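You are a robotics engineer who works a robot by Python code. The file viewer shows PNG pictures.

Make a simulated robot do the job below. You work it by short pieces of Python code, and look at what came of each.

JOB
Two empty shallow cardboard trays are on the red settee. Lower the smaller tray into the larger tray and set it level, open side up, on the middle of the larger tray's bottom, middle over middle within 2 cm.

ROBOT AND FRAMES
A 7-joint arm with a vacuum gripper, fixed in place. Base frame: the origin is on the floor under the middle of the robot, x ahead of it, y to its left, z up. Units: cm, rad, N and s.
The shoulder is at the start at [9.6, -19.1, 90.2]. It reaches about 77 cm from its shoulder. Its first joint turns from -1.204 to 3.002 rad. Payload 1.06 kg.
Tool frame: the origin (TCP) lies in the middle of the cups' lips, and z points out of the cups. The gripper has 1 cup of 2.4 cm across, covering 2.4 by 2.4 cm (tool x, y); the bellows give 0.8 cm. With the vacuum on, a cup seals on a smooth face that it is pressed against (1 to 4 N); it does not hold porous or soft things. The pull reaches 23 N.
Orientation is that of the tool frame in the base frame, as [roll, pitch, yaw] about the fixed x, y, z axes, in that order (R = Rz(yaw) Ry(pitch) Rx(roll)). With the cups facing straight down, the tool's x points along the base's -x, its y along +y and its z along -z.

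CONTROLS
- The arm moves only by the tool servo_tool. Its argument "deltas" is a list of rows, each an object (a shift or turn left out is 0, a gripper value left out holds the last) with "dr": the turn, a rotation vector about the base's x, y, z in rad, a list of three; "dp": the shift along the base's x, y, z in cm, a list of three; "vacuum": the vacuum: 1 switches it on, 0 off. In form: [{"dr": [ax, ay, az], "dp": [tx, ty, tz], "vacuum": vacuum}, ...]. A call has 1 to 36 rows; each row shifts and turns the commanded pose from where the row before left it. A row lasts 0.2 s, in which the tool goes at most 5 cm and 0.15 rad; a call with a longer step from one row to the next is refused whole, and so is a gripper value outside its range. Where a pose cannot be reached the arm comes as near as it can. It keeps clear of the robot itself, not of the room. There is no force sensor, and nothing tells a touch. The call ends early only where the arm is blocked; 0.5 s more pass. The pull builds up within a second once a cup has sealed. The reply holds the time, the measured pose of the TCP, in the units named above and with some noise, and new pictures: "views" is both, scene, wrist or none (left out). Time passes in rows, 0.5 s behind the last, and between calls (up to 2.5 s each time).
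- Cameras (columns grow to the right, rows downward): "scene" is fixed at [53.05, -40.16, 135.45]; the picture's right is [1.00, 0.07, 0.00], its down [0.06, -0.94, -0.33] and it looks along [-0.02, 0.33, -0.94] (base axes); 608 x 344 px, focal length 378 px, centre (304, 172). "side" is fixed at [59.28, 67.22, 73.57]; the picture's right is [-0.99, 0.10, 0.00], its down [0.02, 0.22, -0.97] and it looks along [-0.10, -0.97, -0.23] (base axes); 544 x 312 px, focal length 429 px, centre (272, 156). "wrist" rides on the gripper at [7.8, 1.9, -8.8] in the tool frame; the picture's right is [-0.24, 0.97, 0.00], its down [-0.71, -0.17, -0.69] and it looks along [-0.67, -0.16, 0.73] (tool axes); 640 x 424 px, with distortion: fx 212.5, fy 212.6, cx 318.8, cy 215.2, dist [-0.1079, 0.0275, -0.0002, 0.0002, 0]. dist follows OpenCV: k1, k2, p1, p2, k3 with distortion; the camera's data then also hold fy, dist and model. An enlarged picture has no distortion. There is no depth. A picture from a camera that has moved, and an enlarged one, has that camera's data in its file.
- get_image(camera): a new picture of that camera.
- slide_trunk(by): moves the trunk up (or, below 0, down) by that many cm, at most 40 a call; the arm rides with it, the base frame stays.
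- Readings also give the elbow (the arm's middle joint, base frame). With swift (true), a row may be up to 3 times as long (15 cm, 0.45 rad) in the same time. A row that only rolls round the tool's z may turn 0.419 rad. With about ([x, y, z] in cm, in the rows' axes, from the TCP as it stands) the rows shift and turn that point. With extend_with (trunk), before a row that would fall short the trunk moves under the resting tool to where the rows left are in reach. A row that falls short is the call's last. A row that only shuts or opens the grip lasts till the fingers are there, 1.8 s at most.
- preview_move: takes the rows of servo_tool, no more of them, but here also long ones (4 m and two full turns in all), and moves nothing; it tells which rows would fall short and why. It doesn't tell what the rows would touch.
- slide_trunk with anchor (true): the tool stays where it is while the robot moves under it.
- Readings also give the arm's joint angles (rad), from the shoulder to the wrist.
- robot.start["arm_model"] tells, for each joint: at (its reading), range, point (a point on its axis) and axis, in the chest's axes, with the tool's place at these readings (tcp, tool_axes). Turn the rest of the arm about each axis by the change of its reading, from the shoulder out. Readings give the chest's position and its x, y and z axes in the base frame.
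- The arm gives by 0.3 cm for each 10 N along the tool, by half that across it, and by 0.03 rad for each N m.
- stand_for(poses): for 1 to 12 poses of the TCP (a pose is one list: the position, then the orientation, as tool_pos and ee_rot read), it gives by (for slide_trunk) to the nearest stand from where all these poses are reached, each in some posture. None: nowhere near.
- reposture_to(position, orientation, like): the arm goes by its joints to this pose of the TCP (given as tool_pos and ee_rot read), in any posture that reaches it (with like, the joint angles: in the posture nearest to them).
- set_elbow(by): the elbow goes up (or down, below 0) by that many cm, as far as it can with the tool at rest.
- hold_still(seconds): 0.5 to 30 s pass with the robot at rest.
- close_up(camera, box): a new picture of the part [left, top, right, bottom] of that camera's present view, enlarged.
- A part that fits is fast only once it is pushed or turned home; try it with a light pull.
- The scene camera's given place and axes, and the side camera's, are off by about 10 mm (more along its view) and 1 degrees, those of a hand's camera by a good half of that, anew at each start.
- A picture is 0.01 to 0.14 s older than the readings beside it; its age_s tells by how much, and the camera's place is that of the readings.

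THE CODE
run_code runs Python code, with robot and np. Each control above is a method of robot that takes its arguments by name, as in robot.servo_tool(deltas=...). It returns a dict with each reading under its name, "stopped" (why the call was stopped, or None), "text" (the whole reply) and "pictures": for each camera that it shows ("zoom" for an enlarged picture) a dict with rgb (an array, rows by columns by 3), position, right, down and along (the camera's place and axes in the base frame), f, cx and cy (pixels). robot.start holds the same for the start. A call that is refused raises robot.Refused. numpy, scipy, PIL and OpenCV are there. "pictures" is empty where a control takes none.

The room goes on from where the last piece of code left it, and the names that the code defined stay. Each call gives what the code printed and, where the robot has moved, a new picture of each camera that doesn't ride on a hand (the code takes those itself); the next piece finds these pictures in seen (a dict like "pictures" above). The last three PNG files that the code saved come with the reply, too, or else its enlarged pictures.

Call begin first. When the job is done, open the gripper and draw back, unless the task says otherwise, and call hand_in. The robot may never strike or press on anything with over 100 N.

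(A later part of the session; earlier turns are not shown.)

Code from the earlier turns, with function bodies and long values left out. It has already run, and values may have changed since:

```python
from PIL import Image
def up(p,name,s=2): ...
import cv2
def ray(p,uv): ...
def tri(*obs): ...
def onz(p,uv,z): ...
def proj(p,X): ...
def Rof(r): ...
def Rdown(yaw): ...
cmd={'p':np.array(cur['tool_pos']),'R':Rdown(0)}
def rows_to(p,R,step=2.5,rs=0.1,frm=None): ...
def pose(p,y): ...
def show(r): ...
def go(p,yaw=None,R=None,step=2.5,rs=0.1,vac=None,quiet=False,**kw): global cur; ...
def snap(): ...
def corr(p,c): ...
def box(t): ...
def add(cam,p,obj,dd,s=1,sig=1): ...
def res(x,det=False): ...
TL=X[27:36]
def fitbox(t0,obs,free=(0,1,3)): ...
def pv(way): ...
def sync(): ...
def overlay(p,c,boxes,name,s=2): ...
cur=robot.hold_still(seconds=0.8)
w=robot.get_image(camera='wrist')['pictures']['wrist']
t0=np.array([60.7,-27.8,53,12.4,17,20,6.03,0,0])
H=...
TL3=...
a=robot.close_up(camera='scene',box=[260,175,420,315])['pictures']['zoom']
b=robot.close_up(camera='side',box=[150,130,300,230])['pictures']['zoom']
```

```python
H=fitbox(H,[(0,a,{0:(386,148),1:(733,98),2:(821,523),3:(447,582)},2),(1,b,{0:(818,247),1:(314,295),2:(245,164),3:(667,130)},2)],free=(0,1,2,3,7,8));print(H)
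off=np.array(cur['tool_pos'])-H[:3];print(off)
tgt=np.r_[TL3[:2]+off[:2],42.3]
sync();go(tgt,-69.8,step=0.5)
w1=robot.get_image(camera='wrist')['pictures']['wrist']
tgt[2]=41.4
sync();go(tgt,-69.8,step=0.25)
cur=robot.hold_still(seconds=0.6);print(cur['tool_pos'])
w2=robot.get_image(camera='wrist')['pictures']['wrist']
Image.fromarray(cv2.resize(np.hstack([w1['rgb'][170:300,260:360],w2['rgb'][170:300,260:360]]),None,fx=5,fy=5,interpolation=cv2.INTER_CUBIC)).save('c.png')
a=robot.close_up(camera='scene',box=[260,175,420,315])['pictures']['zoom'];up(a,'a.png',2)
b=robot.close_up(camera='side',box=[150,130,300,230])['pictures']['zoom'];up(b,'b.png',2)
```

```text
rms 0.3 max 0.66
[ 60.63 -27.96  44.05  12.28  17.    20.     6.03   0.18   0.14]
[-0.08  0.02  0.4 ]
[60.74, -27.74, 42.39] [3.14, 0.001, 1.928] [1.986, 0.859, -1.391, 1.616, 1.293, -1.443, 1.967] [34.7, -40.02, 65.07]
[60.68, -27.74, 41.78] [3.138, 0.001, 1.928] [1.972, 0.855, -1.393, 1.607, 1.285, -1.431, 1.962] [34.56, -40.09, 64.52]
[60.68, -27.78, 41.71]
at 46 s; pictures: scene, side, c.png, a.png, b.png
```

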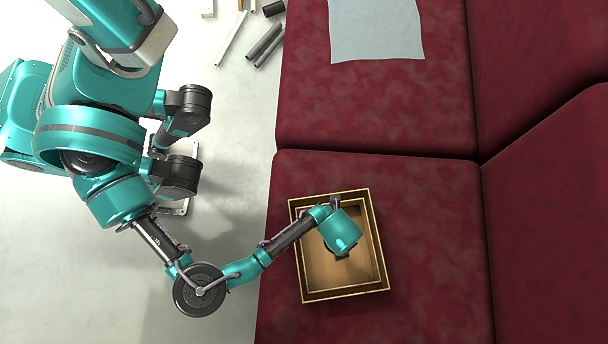

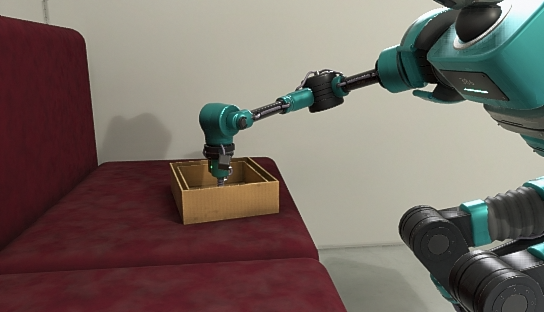

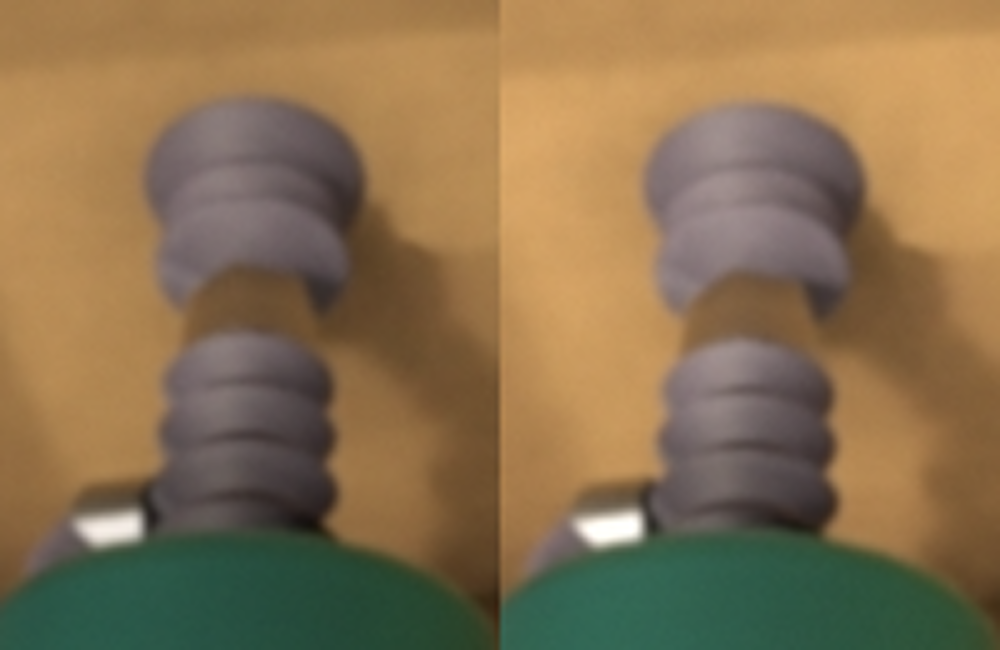

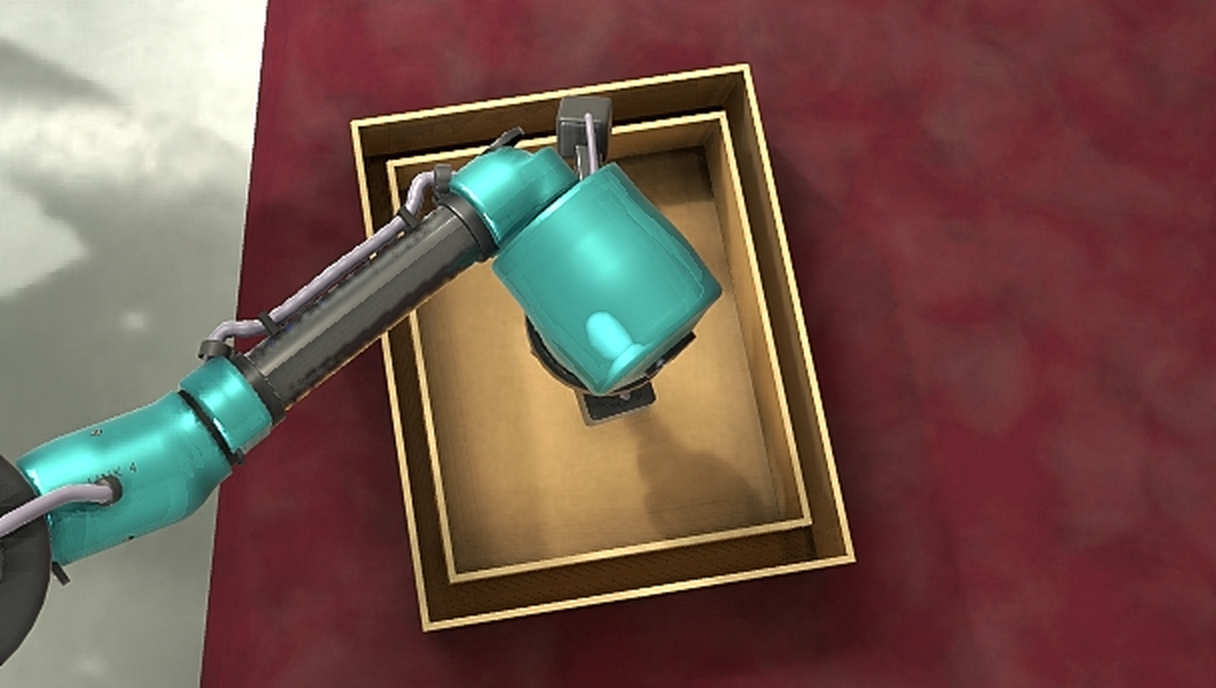

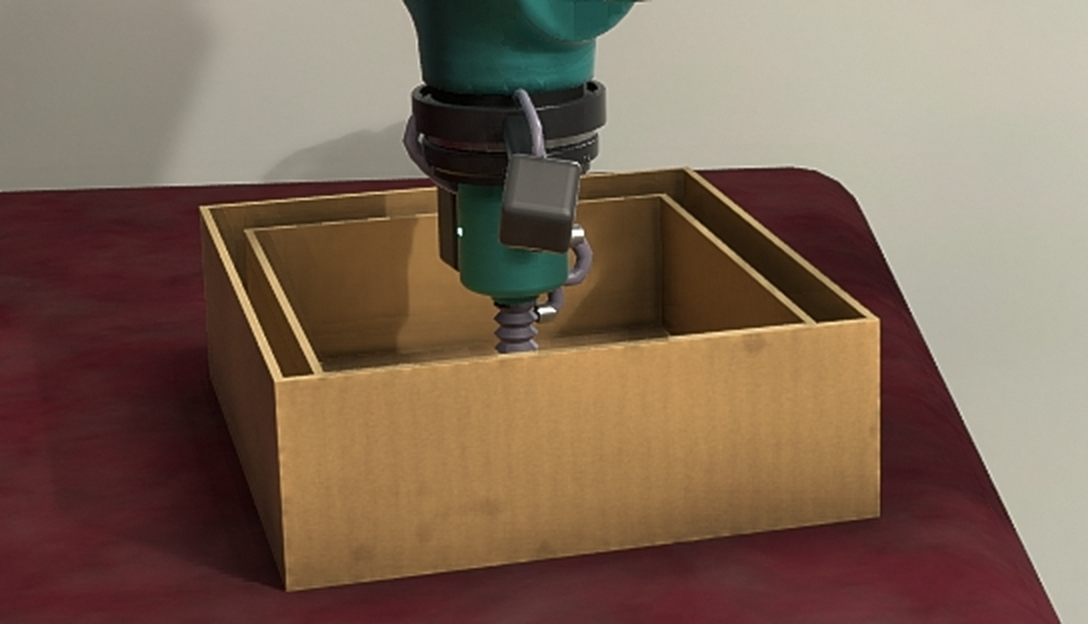

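```python
cur=robot.servo_tool(deltas=[{'vacuum':0}]+[{}]*2)
cur=robot.hold_still(seconds=1.5)
sync();go(cmd['p']+[0,0,3],step=0.5)
b=robot.close_up(camera='side',box=[150,130,300,230])['pictures']['zoom'];up(b,'b.png',2)
```

```text
[60.52, -27.78, 44.22] [3.136, 0.002, 1.924] [2.025, 0.881, -1.393, 1.653, 1.321, -1.471, 1.979] [34.41, -40.7, 66.0]
at 50 s; pictures: scene, side, b.png
```

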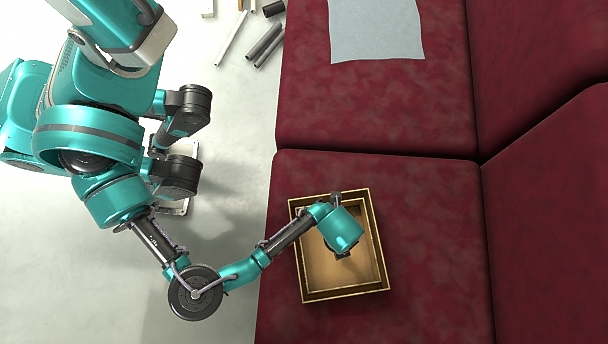

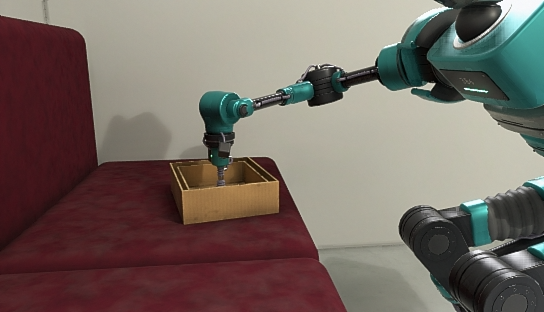

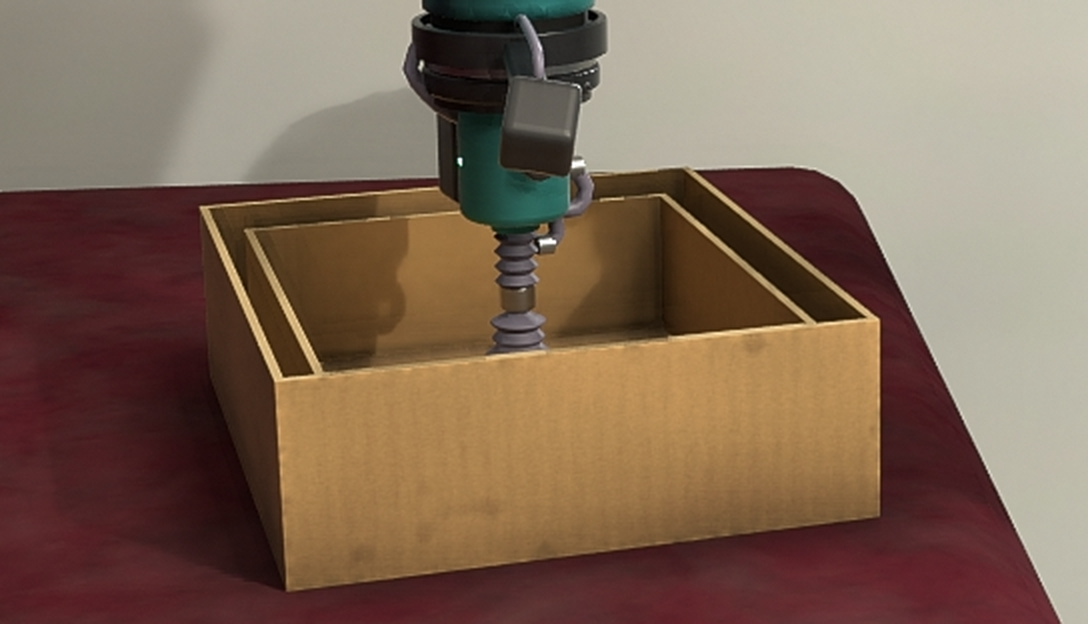

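```python
sync();go([60.6,-27.8,60],step=1.5)
sync();go([51,-8,63],-50)
cur=robot.hold_still(seconds=2)
a=robot.close_up(camera='scene',box=[260,175,420,315])['pictures']['zoom'];up(a,'a.png',2)
b=robot.close_up(camera='side',box=[150,130,300,230])['pictures']['zoom'];up(b,'b.png',2)
w=robot.get_image(camera='wrist')['pictures']['wrist'];up(w,'c.png')
```

```text
[60.67, -27.68, 60.23] [3.136, 0.002, 1.924] [2.299, 0.894, -1.257, 1.703, 1.532, -1.806, 2.011] [35.56, -41.06, 71.92]
[51.04, -8.1, 62.81] [-3.135, -0.002, 2.274] [2.45, 0.628, -1.353, 2.101, 1.74, -1.766, 2.365] [40.27, -34.47, 75.29]
at 57 s; pictures: scene, side, a.png, b.png, c.png
```

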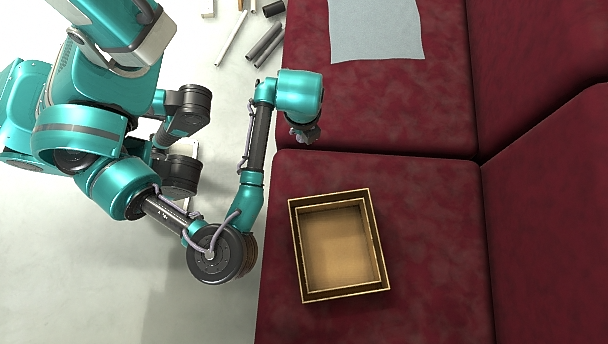

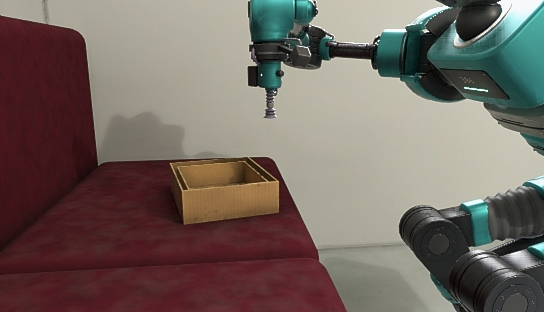

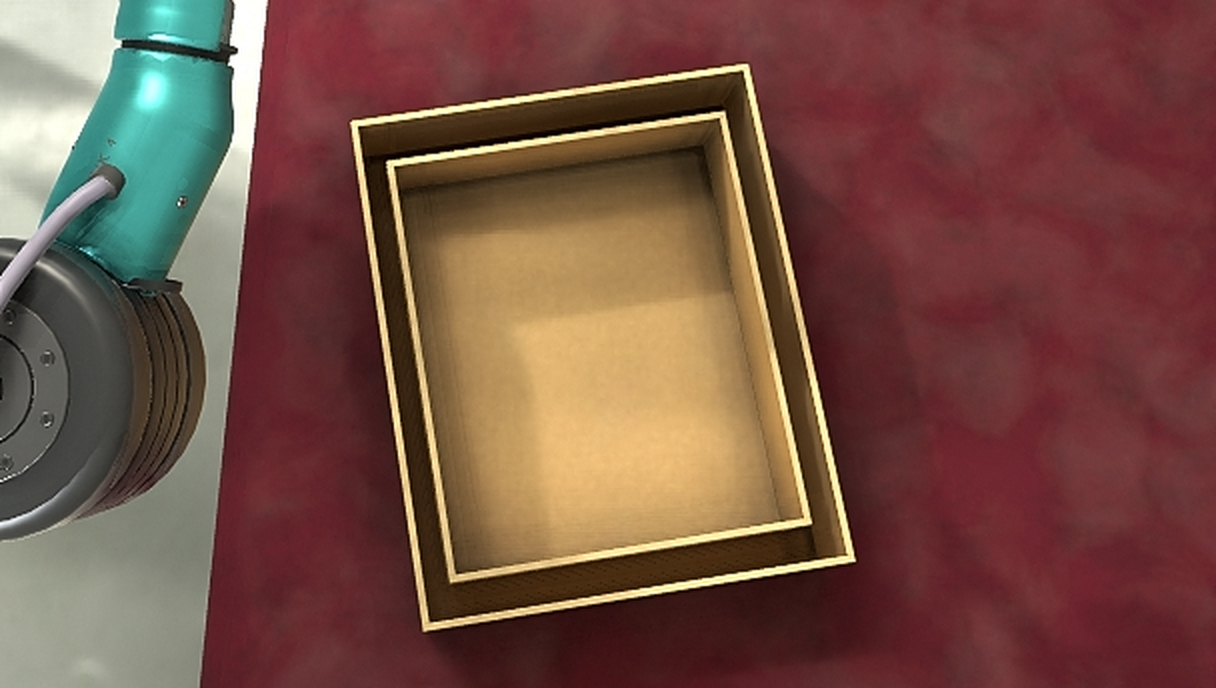

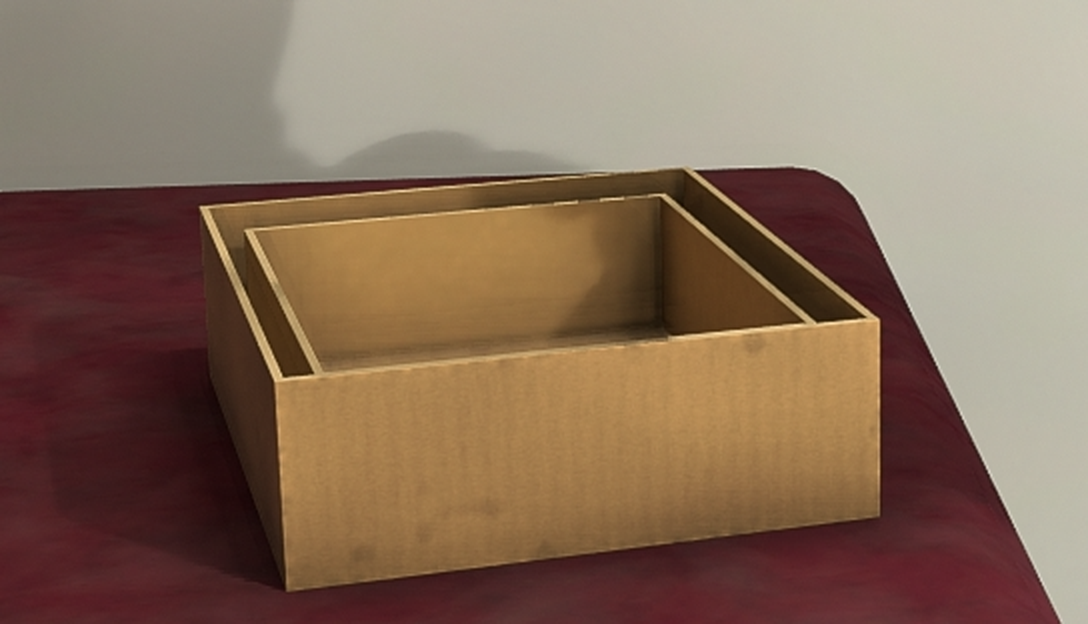

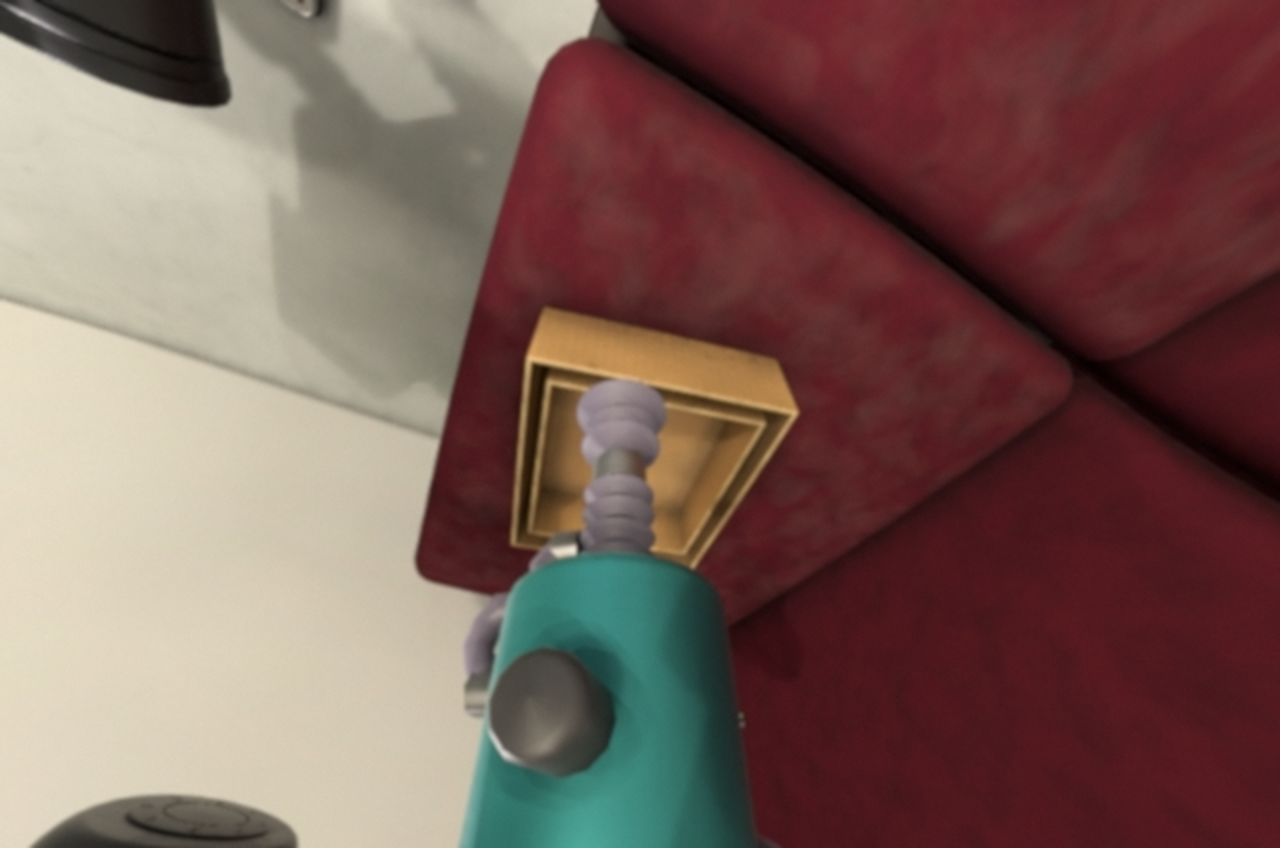

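```python
Hf=fitbox(np.r_[H[:2],41.3,H[3:]],[(0,a,{0:(386,162),1:(725,111),2:(811,524),3:(450,583)},2),(1,b,{2:(245,230),3:(667,194)},2),(2,w,{0:(546,374),1:(767,421)},2)],free=(0,1,2,3,7,8))
Lf=fitbox(TL,[(0,a,{0:(350,121),1:(749,64),2:(856,562),3:(423,631)},2),(1,b,{0:(880,319),1:(275,380),2:(200,207),3:(691,168),4:(880,516),5:(287,590)},2)],free=(0,1,2,3,7,8))
print(Hf,Lf,np.linalg.norm(Hf[:2]-Lf[:2]))
```

```text
rms 0.76 max 2.02
rms 0.31 max 0.71
[ 60.73 -27.98  41.22  12.61  17.    20.     6.03  -0.85  -0.37] [ 60.72 -27.82  41.    12.41  20.03  23.92   7.02   0.2   -0.15] 0.15486114349476948
at 57 s; pictures: none, as the robot has not moved
```

Request:
hand_in()

```text
Handed in.
```

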